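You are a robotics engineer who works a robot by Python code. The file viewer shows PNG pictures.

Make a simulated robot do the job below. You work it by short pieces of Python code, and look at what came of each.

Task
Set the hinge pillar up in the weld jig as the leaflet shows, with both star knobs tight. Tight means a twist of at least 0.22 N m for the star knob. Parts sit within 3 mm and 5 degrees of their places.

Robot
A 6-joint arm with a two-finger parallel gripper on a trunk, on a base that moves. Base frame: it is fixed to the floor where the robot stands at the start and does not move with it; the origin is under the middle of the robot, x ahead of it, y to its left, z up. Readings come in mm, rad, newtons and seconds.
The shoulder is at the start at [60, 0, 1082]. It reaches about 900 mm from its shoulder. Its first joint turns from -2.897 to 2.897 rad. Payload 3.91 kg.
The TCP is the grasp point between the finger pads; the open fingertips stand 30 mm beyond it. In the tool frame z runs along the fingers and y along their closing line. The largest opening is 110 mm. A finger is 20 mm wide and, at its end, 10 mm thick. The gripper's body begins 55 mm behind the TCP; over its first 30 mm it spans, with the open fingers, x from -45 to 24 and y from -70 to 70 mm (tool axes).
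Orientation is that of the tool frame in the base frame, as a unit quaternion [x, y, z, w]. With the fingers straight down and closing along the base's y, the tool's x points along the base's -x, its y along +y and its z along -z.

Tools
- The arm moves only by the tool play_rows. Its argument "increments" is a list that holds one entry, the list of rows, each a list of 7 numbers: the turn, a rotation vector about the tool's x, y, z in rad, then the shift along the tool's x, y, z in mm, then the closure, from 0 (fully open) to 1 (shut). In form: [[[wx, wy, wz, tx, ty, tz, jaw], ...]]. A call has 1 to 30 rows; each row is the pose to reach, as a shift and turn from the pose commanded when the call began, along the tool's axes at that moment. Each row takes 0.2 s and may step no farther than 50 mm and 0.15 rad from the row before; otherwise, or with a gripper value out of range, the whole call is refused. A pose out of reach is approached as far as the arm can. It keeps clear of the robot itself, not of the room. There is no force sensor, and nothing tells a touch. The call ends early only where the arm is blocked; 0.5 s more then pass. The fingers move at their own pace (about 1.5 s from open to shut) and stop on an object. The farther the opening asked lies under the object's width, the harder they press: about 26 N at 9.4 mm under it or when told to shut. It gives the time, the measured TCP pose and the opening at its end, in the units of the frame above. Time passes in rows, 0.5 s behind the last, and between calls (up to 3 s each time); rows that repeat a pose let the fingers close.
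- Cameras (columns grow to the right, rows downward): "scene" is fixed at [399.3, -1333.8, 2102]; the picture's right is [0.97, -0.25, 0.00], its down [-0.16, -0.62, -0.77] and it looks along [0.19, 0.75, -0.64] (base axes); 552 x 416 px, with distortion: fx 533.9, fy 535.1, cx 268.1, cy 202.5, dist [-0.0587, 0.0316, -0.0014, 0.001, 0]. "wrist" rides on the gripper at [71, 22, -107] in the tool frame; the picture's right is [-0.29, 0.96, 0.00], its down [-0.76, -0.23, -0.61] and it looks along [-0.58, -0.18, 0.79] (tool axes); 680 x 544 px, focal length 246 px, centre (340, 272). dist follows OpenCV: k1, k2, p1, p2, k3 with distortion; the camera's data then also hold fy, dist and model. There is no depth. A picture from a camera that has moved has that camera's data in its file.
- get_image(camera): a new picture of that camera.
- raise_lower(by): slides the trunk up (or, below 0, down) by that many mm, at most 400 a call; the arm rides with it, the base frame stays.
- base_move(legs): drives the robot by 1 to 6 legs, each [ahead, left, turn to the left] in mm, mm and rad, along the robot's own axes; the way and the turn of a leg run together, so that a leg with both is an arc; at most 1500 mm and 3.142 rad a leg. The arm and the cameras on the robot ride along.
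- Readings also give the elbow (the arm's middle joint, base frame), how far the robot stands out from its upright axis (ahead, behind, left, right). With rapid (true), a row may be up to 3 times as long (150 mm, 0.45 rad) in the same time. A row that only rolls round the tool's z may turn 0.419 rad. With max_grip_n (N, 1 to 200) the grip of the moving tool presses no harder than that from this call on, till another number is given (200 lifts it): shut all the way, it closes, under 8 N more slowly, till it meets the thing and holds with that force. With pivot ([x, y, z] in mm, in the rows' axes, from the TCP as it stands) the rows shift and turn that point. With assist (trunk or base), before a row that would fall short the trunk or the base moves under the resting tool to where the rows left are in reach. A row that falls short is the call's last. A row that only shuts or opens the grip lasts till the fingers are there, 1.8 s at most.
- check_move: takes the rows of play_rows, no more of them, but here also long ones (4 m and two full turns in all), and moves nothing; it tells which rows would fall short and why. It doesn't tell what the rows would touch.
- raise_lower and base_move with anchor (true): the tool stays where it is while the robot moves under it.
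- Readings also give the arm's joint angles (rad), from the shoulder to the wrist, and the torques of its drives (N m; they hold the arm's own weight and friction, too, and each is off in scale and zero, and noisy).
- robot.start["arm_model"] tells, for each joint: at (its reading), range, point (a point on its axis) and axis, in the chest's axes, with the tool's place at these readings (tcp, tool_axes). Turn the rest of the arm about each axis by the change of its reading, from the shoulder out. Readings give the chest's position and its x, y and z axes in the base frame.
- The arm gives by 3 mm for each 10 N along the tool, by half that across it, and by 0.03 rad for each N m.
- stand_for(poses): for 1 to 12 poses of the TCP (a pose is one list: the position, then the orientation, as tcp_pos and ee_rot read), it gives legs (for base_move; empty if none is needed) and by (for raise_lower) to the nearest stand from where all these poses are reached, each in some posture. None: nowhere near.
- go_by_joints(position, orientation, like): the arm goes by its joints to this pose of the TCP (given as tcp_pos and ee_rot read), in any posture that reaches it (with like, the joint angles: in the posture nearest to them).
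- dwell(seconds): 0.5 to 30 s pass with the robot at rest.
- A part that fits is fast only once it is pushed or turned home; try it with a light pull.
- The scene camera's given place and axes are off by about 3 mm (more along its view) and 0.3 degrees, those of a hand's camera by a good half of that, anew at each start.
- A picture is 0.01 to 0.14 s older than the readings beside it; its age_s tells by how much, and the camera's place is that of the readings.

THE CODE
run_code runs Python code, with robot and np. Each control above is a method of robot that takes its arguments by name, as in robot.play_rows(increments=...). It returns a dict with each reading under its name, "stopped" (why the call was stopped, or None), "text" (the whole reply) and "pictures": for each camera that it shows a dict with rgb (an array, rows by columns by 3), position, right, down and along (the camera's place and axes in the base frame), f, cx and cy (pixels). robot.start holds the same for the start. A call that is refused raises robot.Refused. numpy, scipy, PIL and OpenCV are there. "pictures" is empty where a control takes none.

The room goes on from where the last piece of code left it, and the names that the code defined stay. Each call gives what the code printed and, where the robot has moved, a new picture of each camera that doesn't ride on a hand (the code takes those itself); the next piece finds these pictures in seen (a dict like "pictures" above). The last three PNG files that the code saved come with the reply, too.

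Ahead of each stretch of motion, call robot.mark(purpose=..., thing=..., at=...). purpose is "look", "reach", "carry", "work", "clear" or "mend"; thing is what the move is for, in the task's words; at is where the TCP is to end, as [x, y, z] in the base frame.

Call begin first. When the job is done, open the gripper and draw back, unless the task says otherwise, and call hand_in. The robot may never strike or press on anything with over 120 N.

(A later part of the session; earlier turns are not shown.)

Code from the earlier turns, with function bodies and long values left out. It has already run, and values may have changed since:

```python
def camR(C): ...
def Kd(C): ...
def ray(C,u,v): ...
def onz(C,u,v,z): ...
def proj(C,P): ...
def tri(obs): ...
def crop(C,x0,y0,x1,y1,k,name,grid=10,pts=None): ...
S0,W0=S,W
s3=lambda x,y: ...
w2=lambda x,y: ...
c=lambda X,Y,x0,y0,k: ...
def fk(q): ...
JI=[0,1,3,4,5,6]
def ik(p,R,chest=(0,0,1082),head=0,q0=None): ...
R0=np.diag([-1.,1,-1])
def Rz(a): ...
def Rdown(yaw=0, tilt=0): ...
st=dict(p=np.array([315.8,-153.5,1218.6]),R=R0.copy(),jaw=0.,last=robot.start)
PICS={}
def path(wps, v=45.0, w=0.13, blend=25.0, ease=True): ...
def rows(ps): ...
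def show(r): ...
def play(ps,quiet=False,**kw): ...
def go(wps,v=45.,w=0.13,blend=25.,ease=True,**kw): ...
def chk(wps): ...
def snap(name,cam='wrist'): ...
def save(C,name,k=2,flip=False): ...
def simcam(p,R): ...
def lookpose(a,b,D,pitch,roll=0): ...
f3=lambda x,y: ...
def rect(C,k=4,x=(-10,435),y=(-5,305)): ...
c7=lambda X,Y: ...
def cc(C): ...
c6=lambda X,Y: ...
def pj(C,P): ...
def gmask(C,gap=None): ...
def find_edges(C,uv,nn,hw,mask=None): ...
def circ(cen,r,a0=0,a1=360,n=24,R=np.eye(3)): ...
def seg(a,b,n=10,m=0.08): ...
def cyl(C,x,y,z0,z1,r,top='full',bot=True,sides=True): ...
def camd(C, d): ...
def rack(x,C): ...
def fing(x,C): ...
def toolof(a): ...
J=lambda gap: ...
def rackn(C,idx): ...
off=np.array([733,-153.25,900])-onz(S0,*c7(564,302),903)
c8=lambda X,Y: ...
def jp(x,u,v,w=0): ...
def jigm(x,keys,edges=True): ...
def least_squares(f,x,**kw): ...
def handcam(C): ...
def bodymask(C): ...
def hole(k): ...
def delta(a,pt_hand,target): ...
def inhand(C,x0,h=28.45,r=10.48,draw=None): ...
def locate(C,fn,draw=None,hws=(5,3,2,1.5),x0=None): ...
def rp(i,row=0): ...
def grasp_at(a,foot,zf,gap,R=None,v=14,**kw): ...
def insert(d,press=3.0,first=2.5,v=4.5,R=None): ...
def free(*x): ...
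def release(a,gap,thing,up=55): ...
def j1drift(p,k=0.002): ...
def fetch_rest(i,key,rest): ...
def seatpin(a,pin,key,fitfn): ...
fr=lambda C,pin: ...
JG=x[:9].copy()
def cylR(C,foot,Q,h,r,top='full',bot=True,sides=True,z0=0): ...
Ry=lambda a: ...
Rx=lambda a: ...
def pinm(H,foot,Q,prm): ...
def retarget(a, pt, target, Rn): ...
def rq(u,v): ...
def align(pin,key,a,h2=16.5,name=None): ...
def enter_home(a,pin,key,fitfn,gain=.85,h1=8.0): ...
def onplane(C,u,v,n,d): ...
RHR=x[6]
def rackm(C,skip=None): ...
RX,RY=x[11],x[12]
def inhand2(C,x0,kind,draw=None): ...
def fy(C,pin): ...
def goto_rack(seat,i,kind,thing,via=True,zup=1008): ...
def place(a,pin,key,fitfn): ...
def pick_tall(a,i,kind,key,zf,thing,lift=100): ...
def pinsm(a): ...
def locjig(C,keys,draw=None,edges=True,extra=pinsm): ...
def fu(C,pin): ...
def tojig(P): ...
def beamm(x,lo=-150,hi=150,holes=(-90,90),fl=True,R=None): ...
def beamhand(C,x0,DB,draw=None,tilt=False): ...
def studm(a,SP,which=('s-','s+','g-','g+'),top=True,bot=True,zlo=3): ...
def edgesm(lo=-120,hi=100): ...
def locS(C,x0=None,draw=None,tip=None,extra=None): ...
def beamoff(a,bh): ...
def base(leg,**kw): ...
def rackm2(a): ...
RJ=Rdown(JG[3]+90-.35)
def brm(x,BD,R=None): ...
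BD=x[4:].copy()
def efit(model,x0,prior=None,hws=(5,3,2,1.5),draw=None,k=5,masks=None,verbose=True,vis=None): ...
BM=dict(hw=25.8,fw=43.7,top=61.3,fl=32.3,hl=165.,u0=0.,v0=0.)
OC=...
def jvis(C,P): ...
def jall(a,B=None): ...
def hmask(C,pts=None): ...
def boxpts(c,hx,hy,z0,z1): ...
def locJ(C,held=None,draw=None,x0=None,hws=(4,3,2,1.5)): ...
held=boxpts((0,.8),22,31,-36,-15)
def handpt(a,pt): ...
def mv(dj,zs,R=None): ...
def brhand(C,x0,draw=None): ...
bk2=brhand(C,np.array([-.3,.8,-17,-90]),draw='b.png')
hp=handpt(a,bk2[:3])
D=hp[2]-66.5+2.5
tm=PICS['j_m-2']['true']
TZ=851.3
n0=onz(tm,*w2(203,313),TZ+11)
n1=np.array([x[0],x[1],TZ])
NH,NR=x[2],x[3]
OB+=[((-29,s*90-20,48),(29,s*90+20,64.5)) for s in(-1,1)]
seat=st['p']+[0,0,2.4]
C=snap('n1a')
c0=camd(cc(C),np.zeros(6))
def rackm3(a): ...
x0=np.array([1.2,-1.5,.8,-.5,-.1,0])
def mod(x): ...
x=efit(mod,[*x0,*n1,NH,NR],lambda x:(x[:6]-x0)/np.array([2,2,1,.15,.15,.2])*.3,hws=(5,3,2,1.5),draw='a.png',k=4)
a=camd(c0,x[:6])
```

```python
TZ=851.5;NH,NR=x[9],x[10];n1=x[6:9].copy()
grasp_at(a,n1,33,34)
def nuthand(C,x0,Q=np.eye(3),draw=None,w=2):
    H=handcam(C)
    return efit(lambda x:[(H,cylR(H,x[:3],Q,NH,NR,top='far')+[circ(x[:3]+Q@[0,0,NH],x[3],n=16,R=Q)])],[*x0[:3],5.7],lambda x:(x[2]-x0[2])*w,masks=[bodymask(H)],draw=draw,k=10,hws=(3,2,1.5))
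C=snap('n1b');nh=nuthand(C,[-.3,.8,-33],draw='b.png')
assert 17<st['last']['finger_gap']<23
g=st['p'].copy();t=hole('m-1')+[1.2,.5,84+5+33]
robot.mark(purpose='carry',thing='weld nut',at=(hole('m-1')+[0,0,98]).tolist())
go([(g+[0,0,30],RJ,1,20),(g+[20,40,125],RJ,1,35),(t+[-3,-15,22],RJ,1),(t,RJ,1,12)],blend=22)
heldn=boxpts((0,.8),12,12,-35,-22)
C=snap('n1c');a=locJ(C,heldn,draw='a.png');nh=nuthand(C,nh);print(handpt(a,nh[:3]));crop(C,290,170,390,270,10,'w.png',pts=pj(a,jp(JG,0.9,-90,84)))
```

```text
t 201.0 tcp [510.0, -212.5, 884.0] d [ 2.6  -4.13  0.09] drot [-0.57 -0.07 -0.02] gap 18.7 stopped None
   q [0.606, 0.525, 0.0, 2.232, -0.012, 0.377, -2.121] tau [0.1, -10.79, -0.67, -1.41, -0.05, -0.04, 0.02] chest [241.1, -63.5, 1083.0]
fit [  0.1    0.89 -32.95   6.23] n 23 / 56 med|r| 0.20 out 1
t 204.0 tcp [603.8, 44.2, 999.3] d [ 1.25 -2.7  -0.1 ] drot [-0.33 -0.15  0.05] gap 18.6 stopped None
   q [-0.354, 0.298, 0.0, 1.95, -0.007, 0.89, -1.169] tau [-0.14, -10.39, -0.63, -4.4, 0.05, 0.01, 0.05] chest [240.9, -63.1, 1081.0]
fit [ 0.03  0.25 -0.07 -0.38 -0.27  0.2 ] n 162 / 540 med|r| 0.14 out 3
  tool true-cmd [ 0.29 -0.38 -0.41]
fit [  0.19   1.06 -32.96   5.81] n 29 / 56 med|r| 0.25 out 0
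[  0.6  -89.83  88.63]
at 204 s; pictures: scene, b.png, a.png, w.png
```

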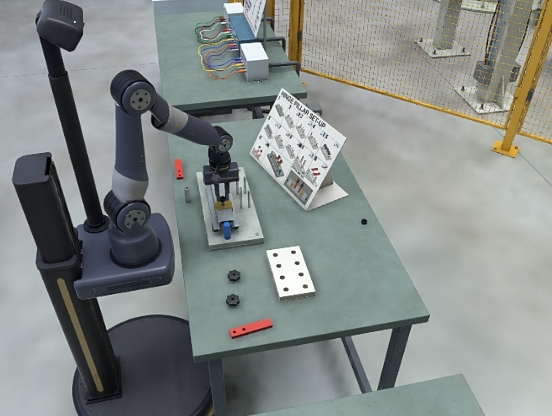

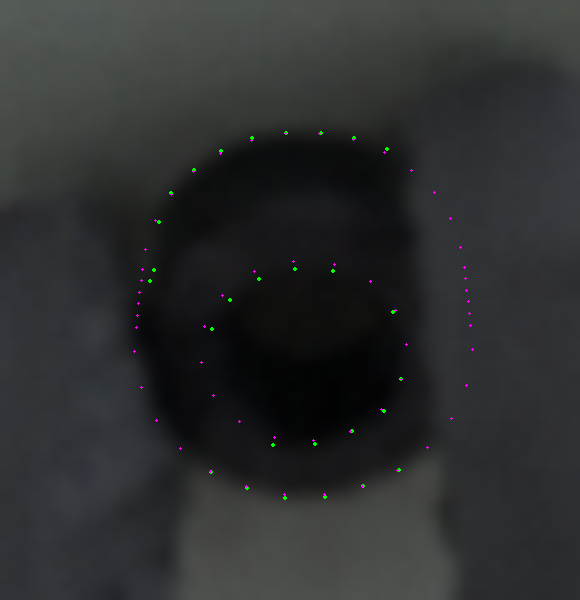

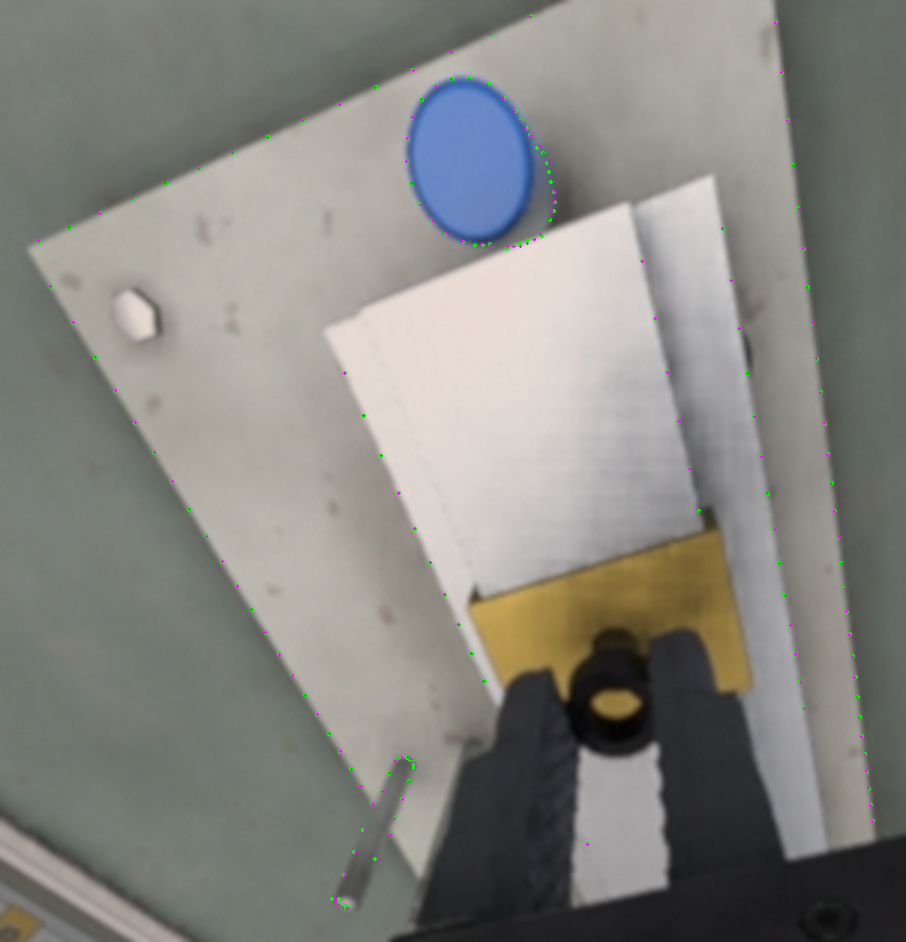

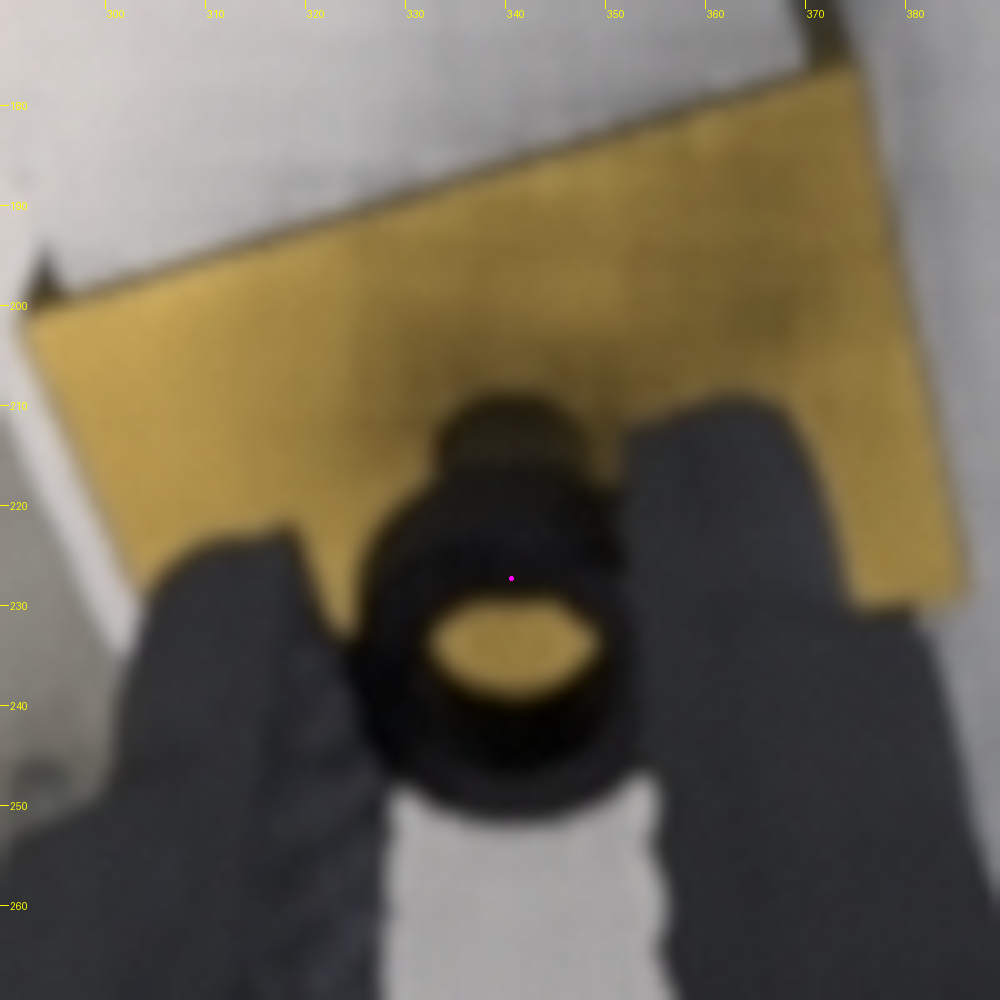

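```python
mv([.3,-.1],(3,7,11,15,19,22.5,25))
C=snap('n1d');a=locJ(C,heldn);nh2=nuthand(C,nh);print(handpt(a,nh[:3]));crop(C,290,170,390,270,10,'w.png',pts=pj(a,jp(JG,0.9,-90,84)))
```

```text
t 205.6 tcp [605.5, 43.2, 978.8] d [ 2.65 -3.59  4.4 ] drot [-0.17 -0.16  0.05] gap 18.6 stopped None
   q [-0.349, 0.347, 0.0, 1.972, -0.005, 0.819, -1.173] tau [0.2, -5.23, -0.62, -1.92, -0.2, -0.44, 0.04] chest [241.3, -64.3, 1082.9]
fit [-0.01 -0.53  4.34 -0.31 -0.28  0.17] n 145 / 540 med|r| 0.15 out 5
  tool true-cmd [ 0.32 -1.03  4.1 ]
fit [  0.1    0.94 -32.94   6.24] n 19 / 56 med|r| 0.07 out 1
[  0.95 -90.53  68.13]
at 206 s; pictures: scene, w.png
```

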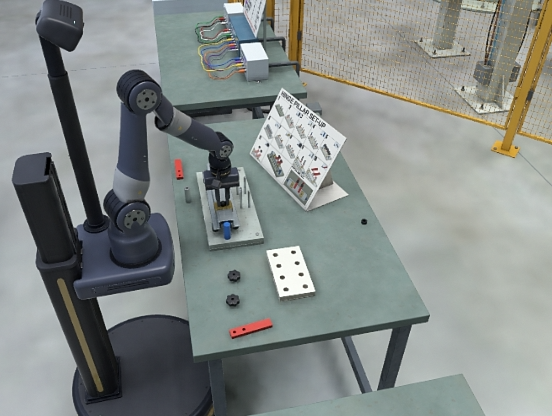

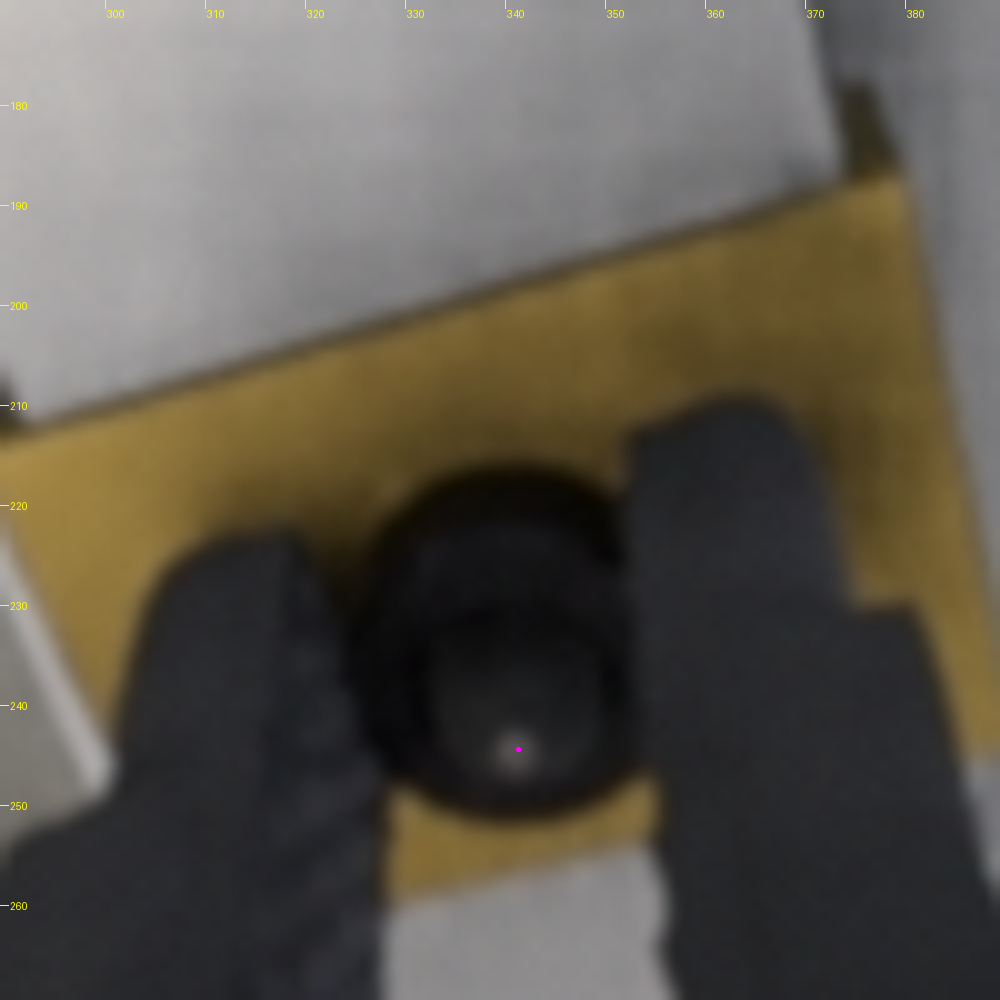

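```python
for k in('n1c','n1d'):
    C=PICS[k];H=handcam(C);z0=-(toolof(C['true'])[0][2]-JG[2]-66)
    xb=efit(lambda x:[(H,brm(x,BD)[1:])],[0,.8,z0,-90],masks=[hmask(C,heldn)],draw='a.png',k=6,hws=(4,2,1.5))
    print(k,'bracket in jig',handpt(C['true'],xb[:3]))
for k in('n1b','n1c','n1d'): nuthand(PICS[k],nh,w=.01)
ca,cb=PICS['n1c']['true'],PICS['y2e']['true']
def mod(x):
    y=[*jp(JG,x[0],x[1],x[2]),JG[3]];L=brm(y,[x[3],x[4],5]);return [(ca,L[1:]),(PICS['n1d']['true'],L[1:]),(cb,[L[1],L[3]])]
efit(mod,[1,-90.3,66,29.2,20],masks=[hmask(PICS['n1c'],heldn),hmask(PICS['n1d'],heldn),gmask(PICS['y2e'])],hws=(3,2,1.5))
crop(snap('sx','scene'),200,180,250,235,18,'b.png')
```

```text
fit [ -1.5    1.11 -52.69 -89.97] n 28 / 48 med|r| 0.06 out 0
n1c bracket in jig [  0.64 -91.65  68.91]
fit [ -0.83   1.25 -33.08 -89.99] n 23 / 48 med|r| 0.07 out 0
n1d bracket in jig [  0.76 -91.56  68.01]
fit [ -0.47   1.13 -31.81   6.13] n 23 / 56 med|r| 0.12 out 1
fit [  0.37   0.99 -33.28   5.82] n 29 / 56 med|r| 0.26 out 0
fit [ -0.06   1.02 -32.63   6.3 ] n 19 / 56 med|r| 0.07 out 1
fit [  1.49 -89.    63.13  30.26  20.85] n 74 / 120 med|r| 0.08 out 0
at 206 s; pictures: a.png, b.png
```

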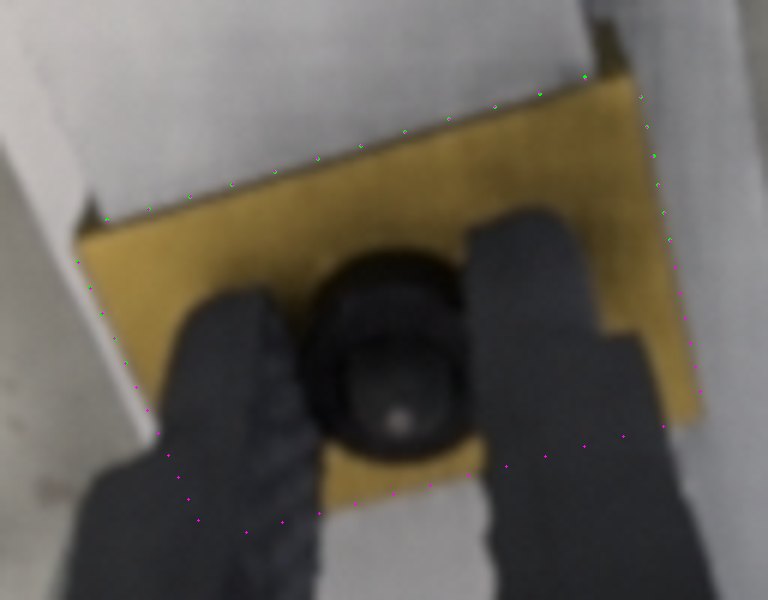

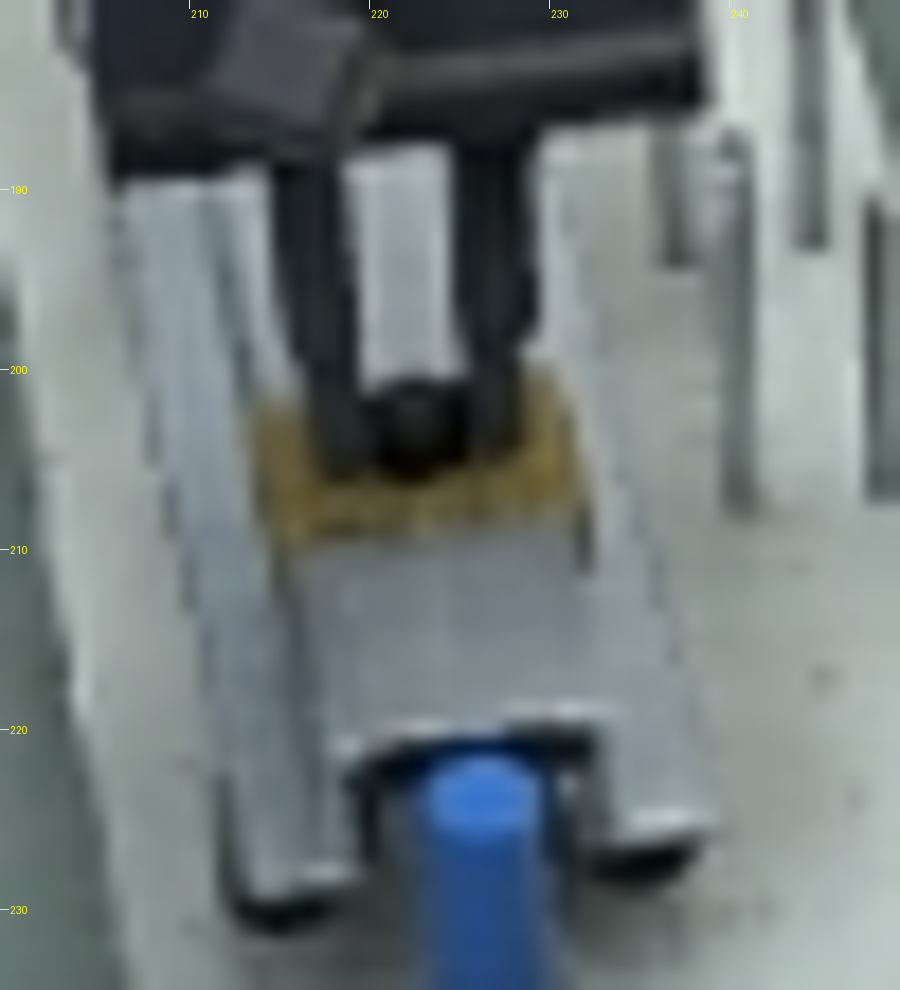

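```python
tn=camd(cc(PICS['n1a']),[2.6,1.56,1.25,-.49,-.14,-.07])
print(onz(S0,363,220.8,TZ+4.5+3)+off,onz(PICS['L1'],*f3(1690,1122),TZ+4.5),onz(PICS['L2'],679-w2(1115,742)[0],543-w2(1115,742)[1],TZ+4.5),onz(tn,*w2(55,833),TZ+4.5))
print(tri([(PICS['L1'],*f3(1690,1122)),(tn,*w2(55,833))]))
CH=np.array([241.5,-63.8,1082]);HD=st['last']['chest axes'][0][1]
n2=np.array([1076,-55,TZ])
for tl in (22,25,28,31):
    R=Rdown(0,tl);out=[]
    for dz in (0,40,130):
        p=n2+[0,0,4.5+dz]-R@[0,0,27];q,er=ik(p,R,CH,HD,[0,1.1,0,.5,0,1,0]);out.append((q[JI].round(2).tolist(),round(er,1)))
    print(tl,out)
for yw in(-2.7,20,43):
    R=Rdown(yw,27);p=hole('m+1')+[0,0,72]-R@[0,0,27];print(yw,ik(p,R,CH,HD,[-.7,.5,0,1.7,0,.5,.7]))
```

```text
[1078.66  -56.94  856.  ] [1078.12  -58.19  856.  ] [1076.25  -57.39  856.  ] [1075.01  -61.95  856.  ]
(array([1080.72,  -59.86,  854.37]), [0.02, 0.03])
22 [([-0.02, 1.47, 0.24, -0.01, 1.05, 0.02], 0.0), ([-0.02, 1.42, 0.23, -0.01, 1.11, 0.02], 0.0), ([-0.02, 1.37, 0.06, -0.01, 1.33, 0.01], 0.0)]
25 [([-0.02, 1.42, 0.37, -0.01, 0.92, 0.02], 0.0), ([-0.02, 1.36, 0.37, -0.01, 0.98, 0.02], 0.0), ([-0.02, 1.28, 0.26, -0.01, 1.17, 0.02], 0.0)]
28 [([-0.02, 1.37, 0.48, -0.01, 0.8, 0.02], 0.0), ([-0.02, 1.31, 0.48, -0.01, 0.86, 0.02], 0.0), ([-0.02, 1.22, 0.4, -0.01, 1.04, 0.02], 0.0)]
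31 [([-0.02, 1.34, 0.56, -0.01, 0.69, 0.02], 0.0), ([-0.02, 1.28, 0.57, -0.01, 0.75, 0.02], 0.0), ([-0.02, 1.17, 0.5, -0.01, 0.92, 0.02], 0.0)]
-2.7 (array([-0.98,  0.49,  0.  ,  1.88, -0.71,  0.64,  1.56]), 2.629456084231038e-13)
20 (array([-0.89,  0.43,  0.  ,  1.97, -0.64,  0.4 ,  1.09]), 9.345800683229925e-13)
43 (array([-0.77,  0.41,  0.  ,  2.  , -0.01,  0.25,  0.02]), 3.810544491933895e-12)
at 206 s; pictures: none, as the robot has not moved
```

```python
seat=st['p']+[0,0,4.1]
robot.mark(purpose='clear',thing='weld nut',at=(seat+[0,0,40]).tolist())
play([(seat,RJ,1.),(seat,RJ,J(34))],quiet=True)
n2=np.array([1078.5,-58.5,TZ]);RT=Rdown(-2,24)
robot.mark(purpose='reach',thing='weld nut',at=(n2+[-7,0,34]).tolist())
go([(seat+[0,0,42],RJ,J(34),22),((720,-55,1025),Rdown(45,6),J(38)),((980,-60,990),RT),(n2+[-10,0,100],RT),(n2+[-10,0,62],RT,None,18)],blend=22)
C=snap('n2a');c0=camd(cc(C),np.zeros(6));save(C,'w.png')
x=efit(lambda x:[(c0,cyl(c0,x[0],x[1],x[2],x[2]+NH,NR,top='far'))],[n2[0]-3,n2[1],TZ-1.5],lambda x:(x[2]-TZ+(st['last']['tcp_pos'][2]-st['p'][2]))*.3,hws=(8,5,3,2,1.5),draw='a.png',k=10)
```

```text
t 211.4 tcp [1069.9, -59.5, 915.2] d [ 1.4 -1.   1.7] drot [-0.29 -0.12  0.06] gap 37.8 stopped None
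   q [-0.019, 1.401, 0.0, 0.286, -0.026, 1.03, 0.051] tau [0.04, -26.67, -0.62, -7.11, -0.07, -0.41, 0.05] chest [242.8, -63.1, 1080.9]
fit [1078.82  -57.05  849.41] n 40 / 40 med|r| 0.05 out 0
at 211 s; pictures: scene, w.png, a.png
```

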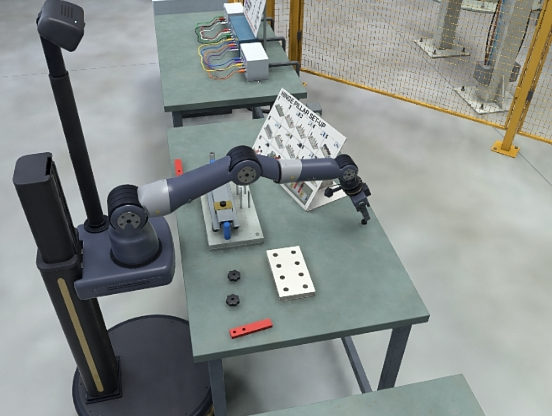

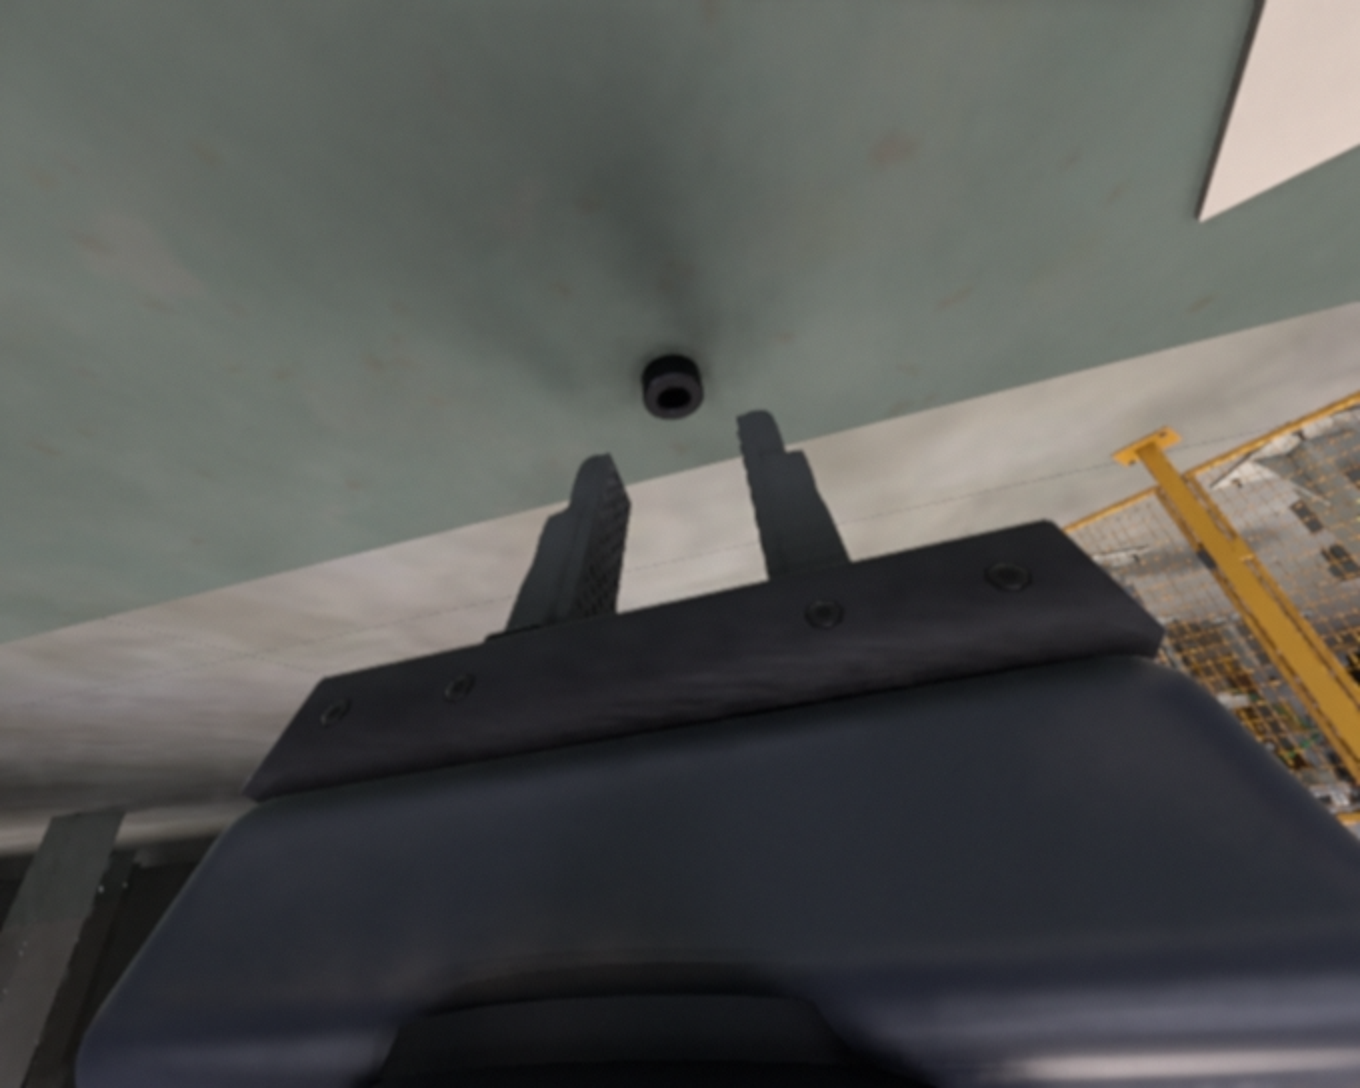

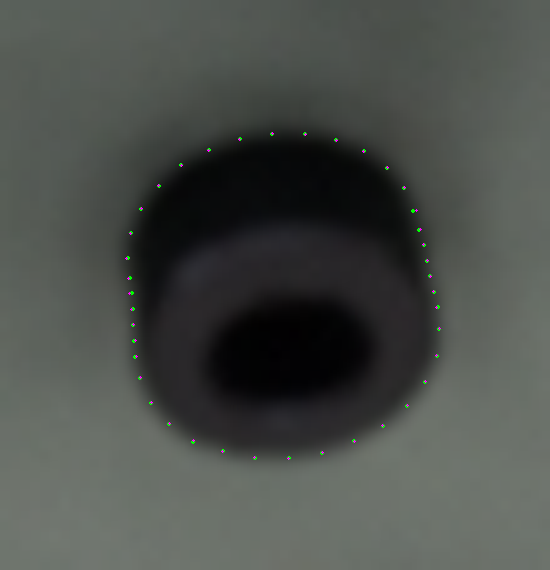

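```python
nf=x.copy();g=nf-Rz(-2)@[6.5,.86,-34.0]
go([(g+[0,0,14],RT,J(34),14),(g,RT,J(34),10)])
C=snap('n2b');c1=camd(cc(C),np.zeros(6))
x=efit(lambda x:[(c1,cyl(c1,x[0],x[1],x[2],x[2]+NH,NR,top='far'))],nf,lambda x:(x[2]-nf[2])*.3,hws=(5,3,2,1.5),draw='a.png',k=10);print(x-st['p'])
```

```text
t 212.5 tcp [1073.0, -59.9, 884.3] d [ 0.71 -2.22  0.89] drot [-0.34 -0.12  0.29] gap 33.6 stopped None
   q [-0.019, 1.464, 0.0, 0.25, -0.026, 1.007, 0.051] tau [0.13, -27.49, -0.63, -6.74, -0.04, -0.56, 0.04] chest [242.9, -63.1, 1080.9]
fit [1079.41  -56.12  849.13] n 40 / 40 med|r| 0.13 out 0
[  7.12   1.57 -34.28]
at 213 s; pictures: scene, a.png
```

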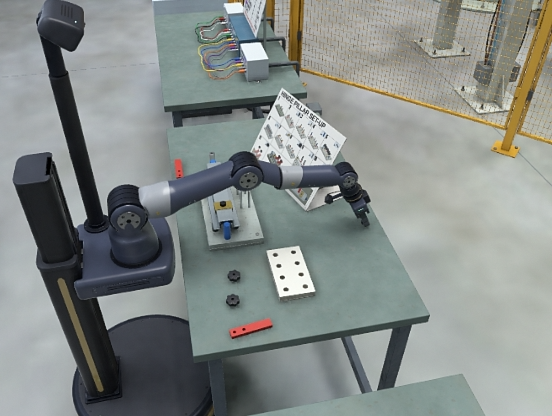

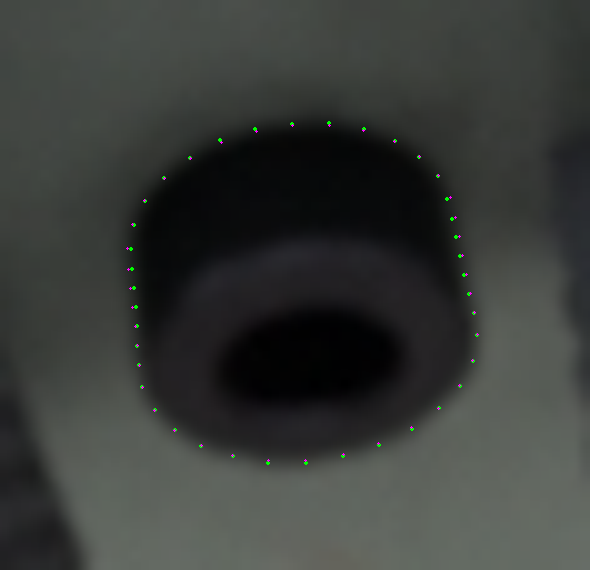

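```python
nw=x-st['p'];g=st['p']+[.3,.6,0]
play([(g,RT,J(34)),(g,RT,1.)])
QN=R0@RT.T@Rz(-2)
C=snap('n2c');nh=nuthand(C,R0@RT.T@(nw-[.3,.7,0]),Q=QN,draw='b.png',w=.7)
assert 17<st['last']['finger_gap']<23
RT2=Rdown(JG[3],24);t=hole('m+1')+[1.2,.5,84+6]-RT2@R0.T@nh[:3]
robot.mark(purpose='carry',thing='weld nut',at=(t-[0,0,23]).tolist())
go([(g+[0,0,25],RT,1,15),(g+[-60,0,90],RT,1,35),((690,-45,1035),RT2,1),(t+[3,-25,28],RT2,1),(t,RT2,1,12)],blend=30)
H=handcam(C);heldn2=[nh[:3]+QN@np.array([a_*12,b_*12,z]) for a_ in(-1,1) for b_ in(-1,1) for z in(-1,11)]
C=snap('n2d');a=locJ(C,heldn2,draw='a.png');nh2=nuthand(C,nh,Q=QN);print(handpt(a,nh[:3]));crop(C,290,170,390,270,10,'w.png',pts=pj(a,[jp(JG,0.9,90,84),jp(JG,0.9,90,66)]))
```

```text
t 213.4 tcp [1073.4, -58.7, 886.1] d [ 0.81 -1.62  2.69] drot [-0.34 -0.12  0.29] gap 18.6 stopped None
   q [-0.021, 1.464, 0.0, 0.246, -0.028, 1.011, 0.052] tau [0.2, -27.55, -0.68, -7.03, -0.04, -0.53, 0.02] chest [242.9, -63.1, 1080.9]
fit [ -7.23   1.37 -34.01   5.08] n 39 / 56 med|r| 0.22 out 1
t 218.8 tcp [604.4, 223.2, 1001.6] d [ 0.64 -2.47  0.19] drot [-0.24 -0.01  0.54] gap 18.6 stopped None
   q [-0.932, 0.428, 0.0, 1.833, -0.546, 0.71, 1.351] tau [0.4, -12.25, -0.64, -4.78, -0.34, -0.22, 0.02] chest [241.2, -63.3, 1082.9]
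fit [-2.69 -3.05 -3.7  -0.31 -1.02  0.5 ] n 208 / 540 med|r| 0.20 out 10
  tool true-cmd [-1.24 -2.47 -1.62]
fit [ -7.26   1.56 -34.03   4.92] n 39 / 56 med|r| 0.18 out 1
[ 0.65 87.94 88.51]
at 219 s; pictures: scene, b.png, a.png, w.png
```

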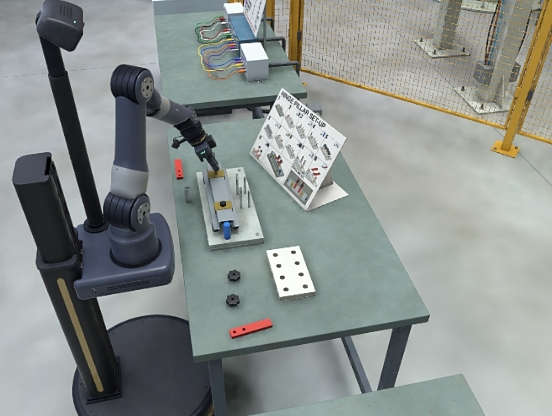

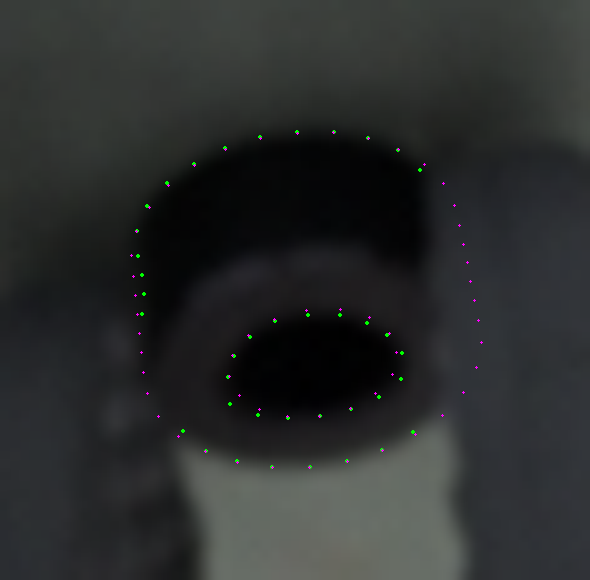

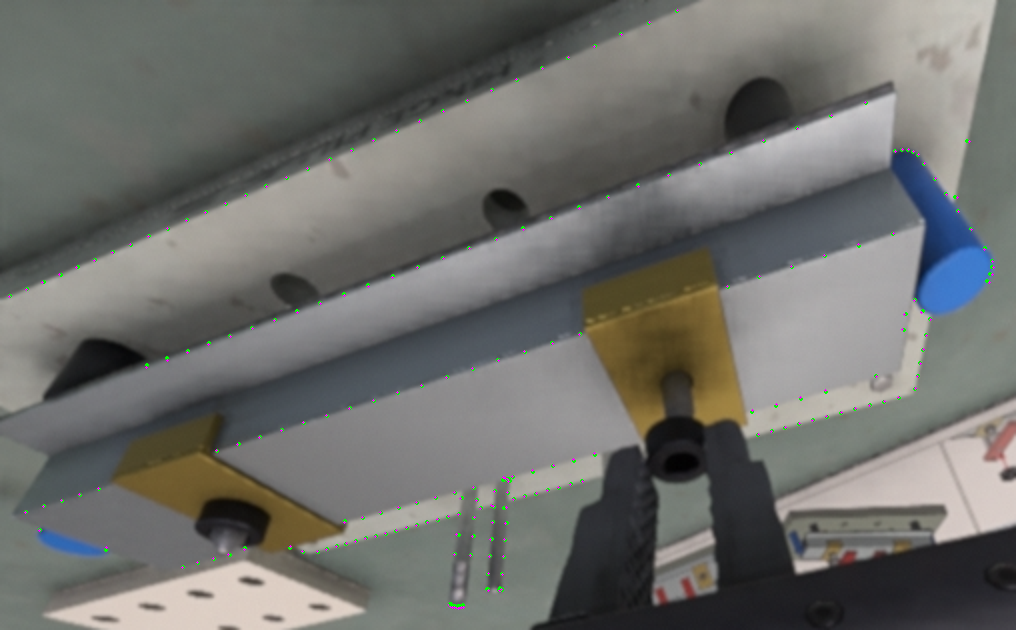

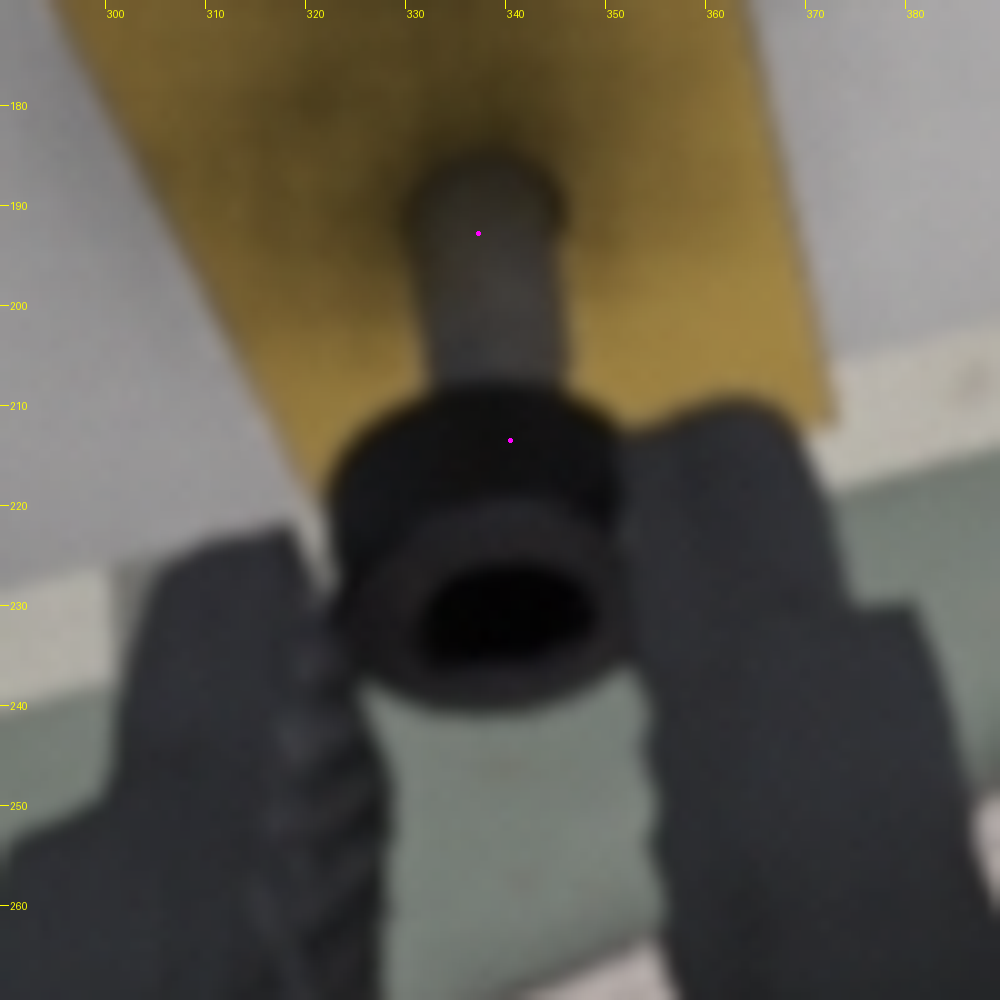

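```python
ks=[('n2d',heldn2),('y1c',held),('y2c',held),('n1c',heldn)]
cs_=[cc(PICS[k]) for k,_ in ks];X0=np.array([[0,-1.5,0,-.25,-.1,.5],[.4,-.4,.5,-.35,-.1,.4],[.5,-.3,-.4,-.25,-.17,.3],[0,.2,0,-.35,-.25,.2]])
def mod(x):
    B=dict(BM,hw=x[0],fw=x[1],u0=x[2],top=x[3],fl=x[4],hl=x[5],v0=0);out=[]
    for i,c_ in enumerate(cs_):
        a=camd(c_,x[6+6*i:12+6*i]);out.append((a,jall(a,B)))
    return out
x=efit(mod,[26.2,44.3,1.,62,33,167,*X0.ravel()],lambda x:np.r_[(x[6:]-X0.ravel())/np.tile([2,2,1.5,.15,.15,.2],4)*.3,(x[5]-167)*.1],masks=[hmask(PICS[k],h) for k,h in ks],vis=jvis,hws=(5,3,2,1.5),verbose=True)
print(x[:6]);print(x[6:].reshape(-1,6))
a=camd(cs_[0],x[6:12]);print(handpt(a,nh[:3]))
xB=x.copy()
crop(C,330,20,510,170,8,'a.png');crop(C,0,150,190,290,7,'b.png');crop(C,290,170,390,270,10,'w.png',pts=pj(a,[jp(JG,0.9,90,84),jp(JG,0.9,90,66)]))
```

```text
fit [ 25.99  44.04   1.22  63.52  33.05 167.    -0.96  -2.9   -0.3   -0.37  -0.28   0.48   0.49  -0.43   0.49  -0.36  -0.1    0.44   0.82  -0.22  -0.44  -0.29  -0.12   0.29
   0.33   0.34  -0.02  -0.4   -0.21   0.18] n 735 / 2160 med|r| 0.14 out 16
[ 25.99  44.04   1.22  63.52  33.05 167.  ]
[[-0.96 -2.9  -0.3  -0.37 -0.28  0.48]
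 [ 0.49 -0.43  0.49 -0.36 -0.1   0.44]
 [ 0.82 -0.22 -0.44 -0.29 -0.12  0.29]
 [ 0.33  0.34 -0.02 -0.4  -0.21  0.18]]
[ 1.06 87.95 90.43]
at 219 s; pictures: a.png, b.png, w.png
```

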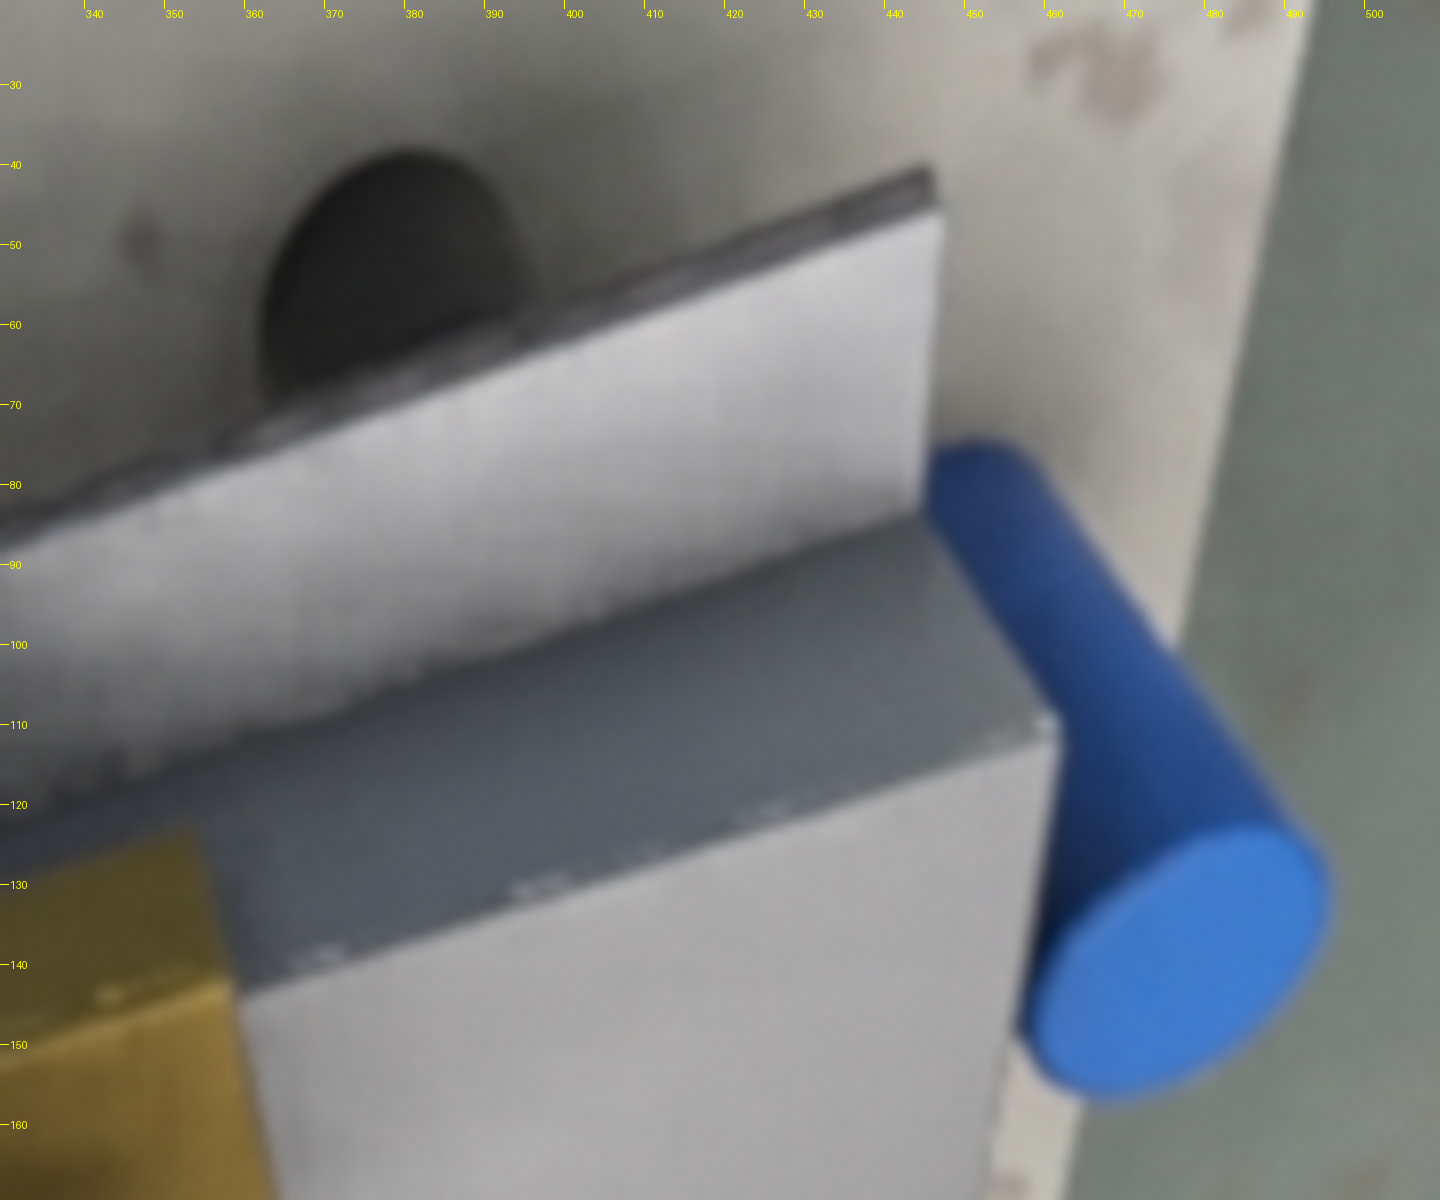

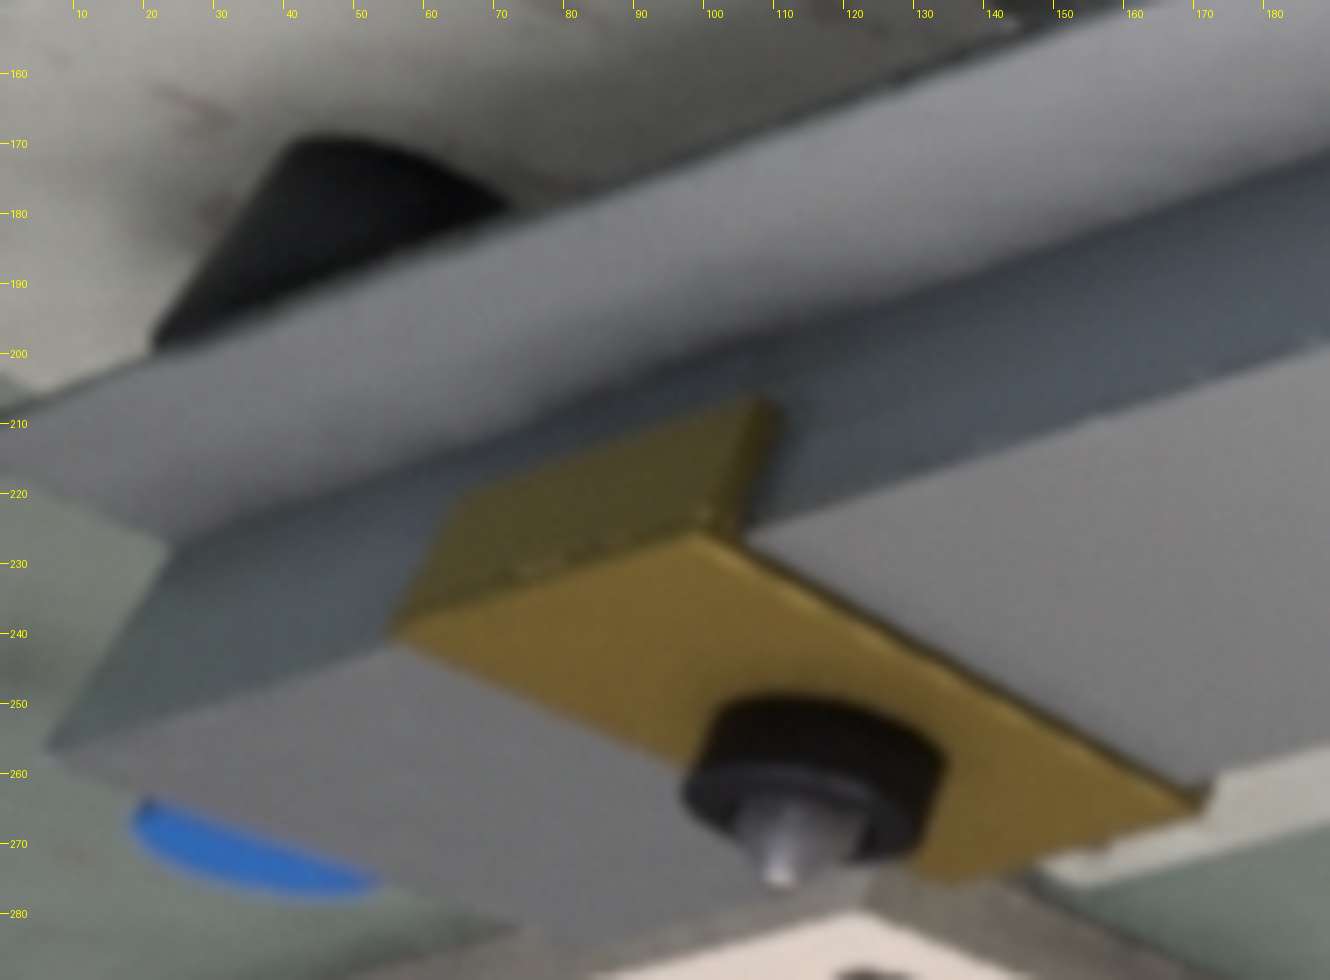

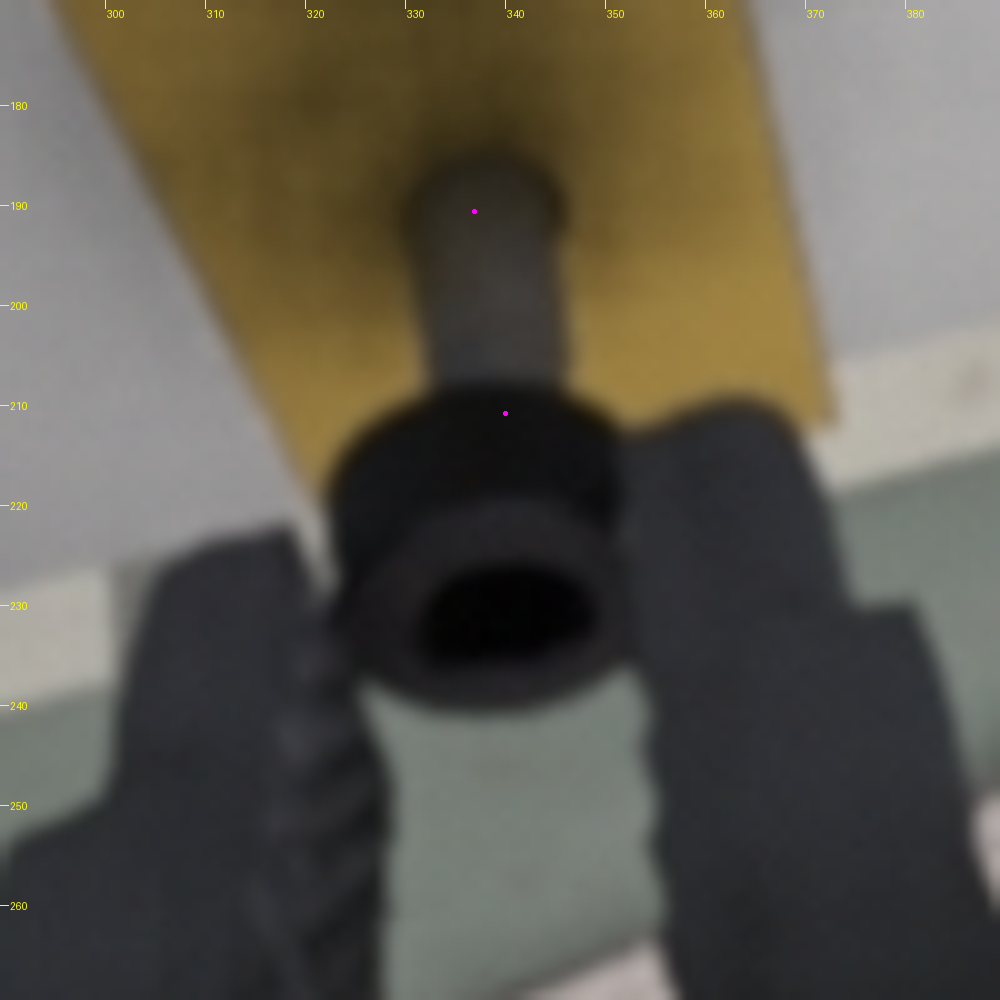

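```python
BM.update(hw=26.0,fw=44.05,u0=1.2,top=63.5,fl=33.05,hl=168)
OB[:]=[((-43,-167,28.5),(45,167,33)),((-24.6,-167,33),(27,167,63.3))]+[((-28.3,s*90-20,49),(30.3,s*90+20,66.5)) for s in(-1,1)]
OC+=[(1,-90,66,76,10)]
mv([0,2.2],(1.5,5,9,13))
C=snap('n2e');a=locJ(C,heldn2,x0=xB[6:12]);nh2=nuthand(C,nh,Q=QN);hp=handpt(a,nh[:3]);print(hp);crop(C,290,170,390,270,10,'w.png',pts=pj(a,[jp(JG,0.9,90,84),jp(JG,0.9,90,66)]))
```

```text
t 220.1 tcp [604.1, 226.2, 987.7] d [ 0.23 -1.67 -0.71] drot [-0.22 -0.01  0.43] gap 18.6 stopped None
   q [-0.935, 0.461, 0.0, 1.84, -0.567, 0.677, 1.384] tau [0.87, -12.4, -0.6, -4.62, -0.68, -0.15, 0.04] chest [240.9, -63.2, 1082.9]
fit [-1.56 -3.01 -1.65 -0.43 -0.34  0.46] n 221 / 540 med|r| 0.23 out 7
  tool true-cmd [-0.94 -2.65 -0.81]
fit [ -7.23   1.57 -34.03   5.42] n 31 / 56 med|r| 0.38 out 1
[ 0.57 89.88 76.23]
at 220 s; pictures: scene, w.png
```

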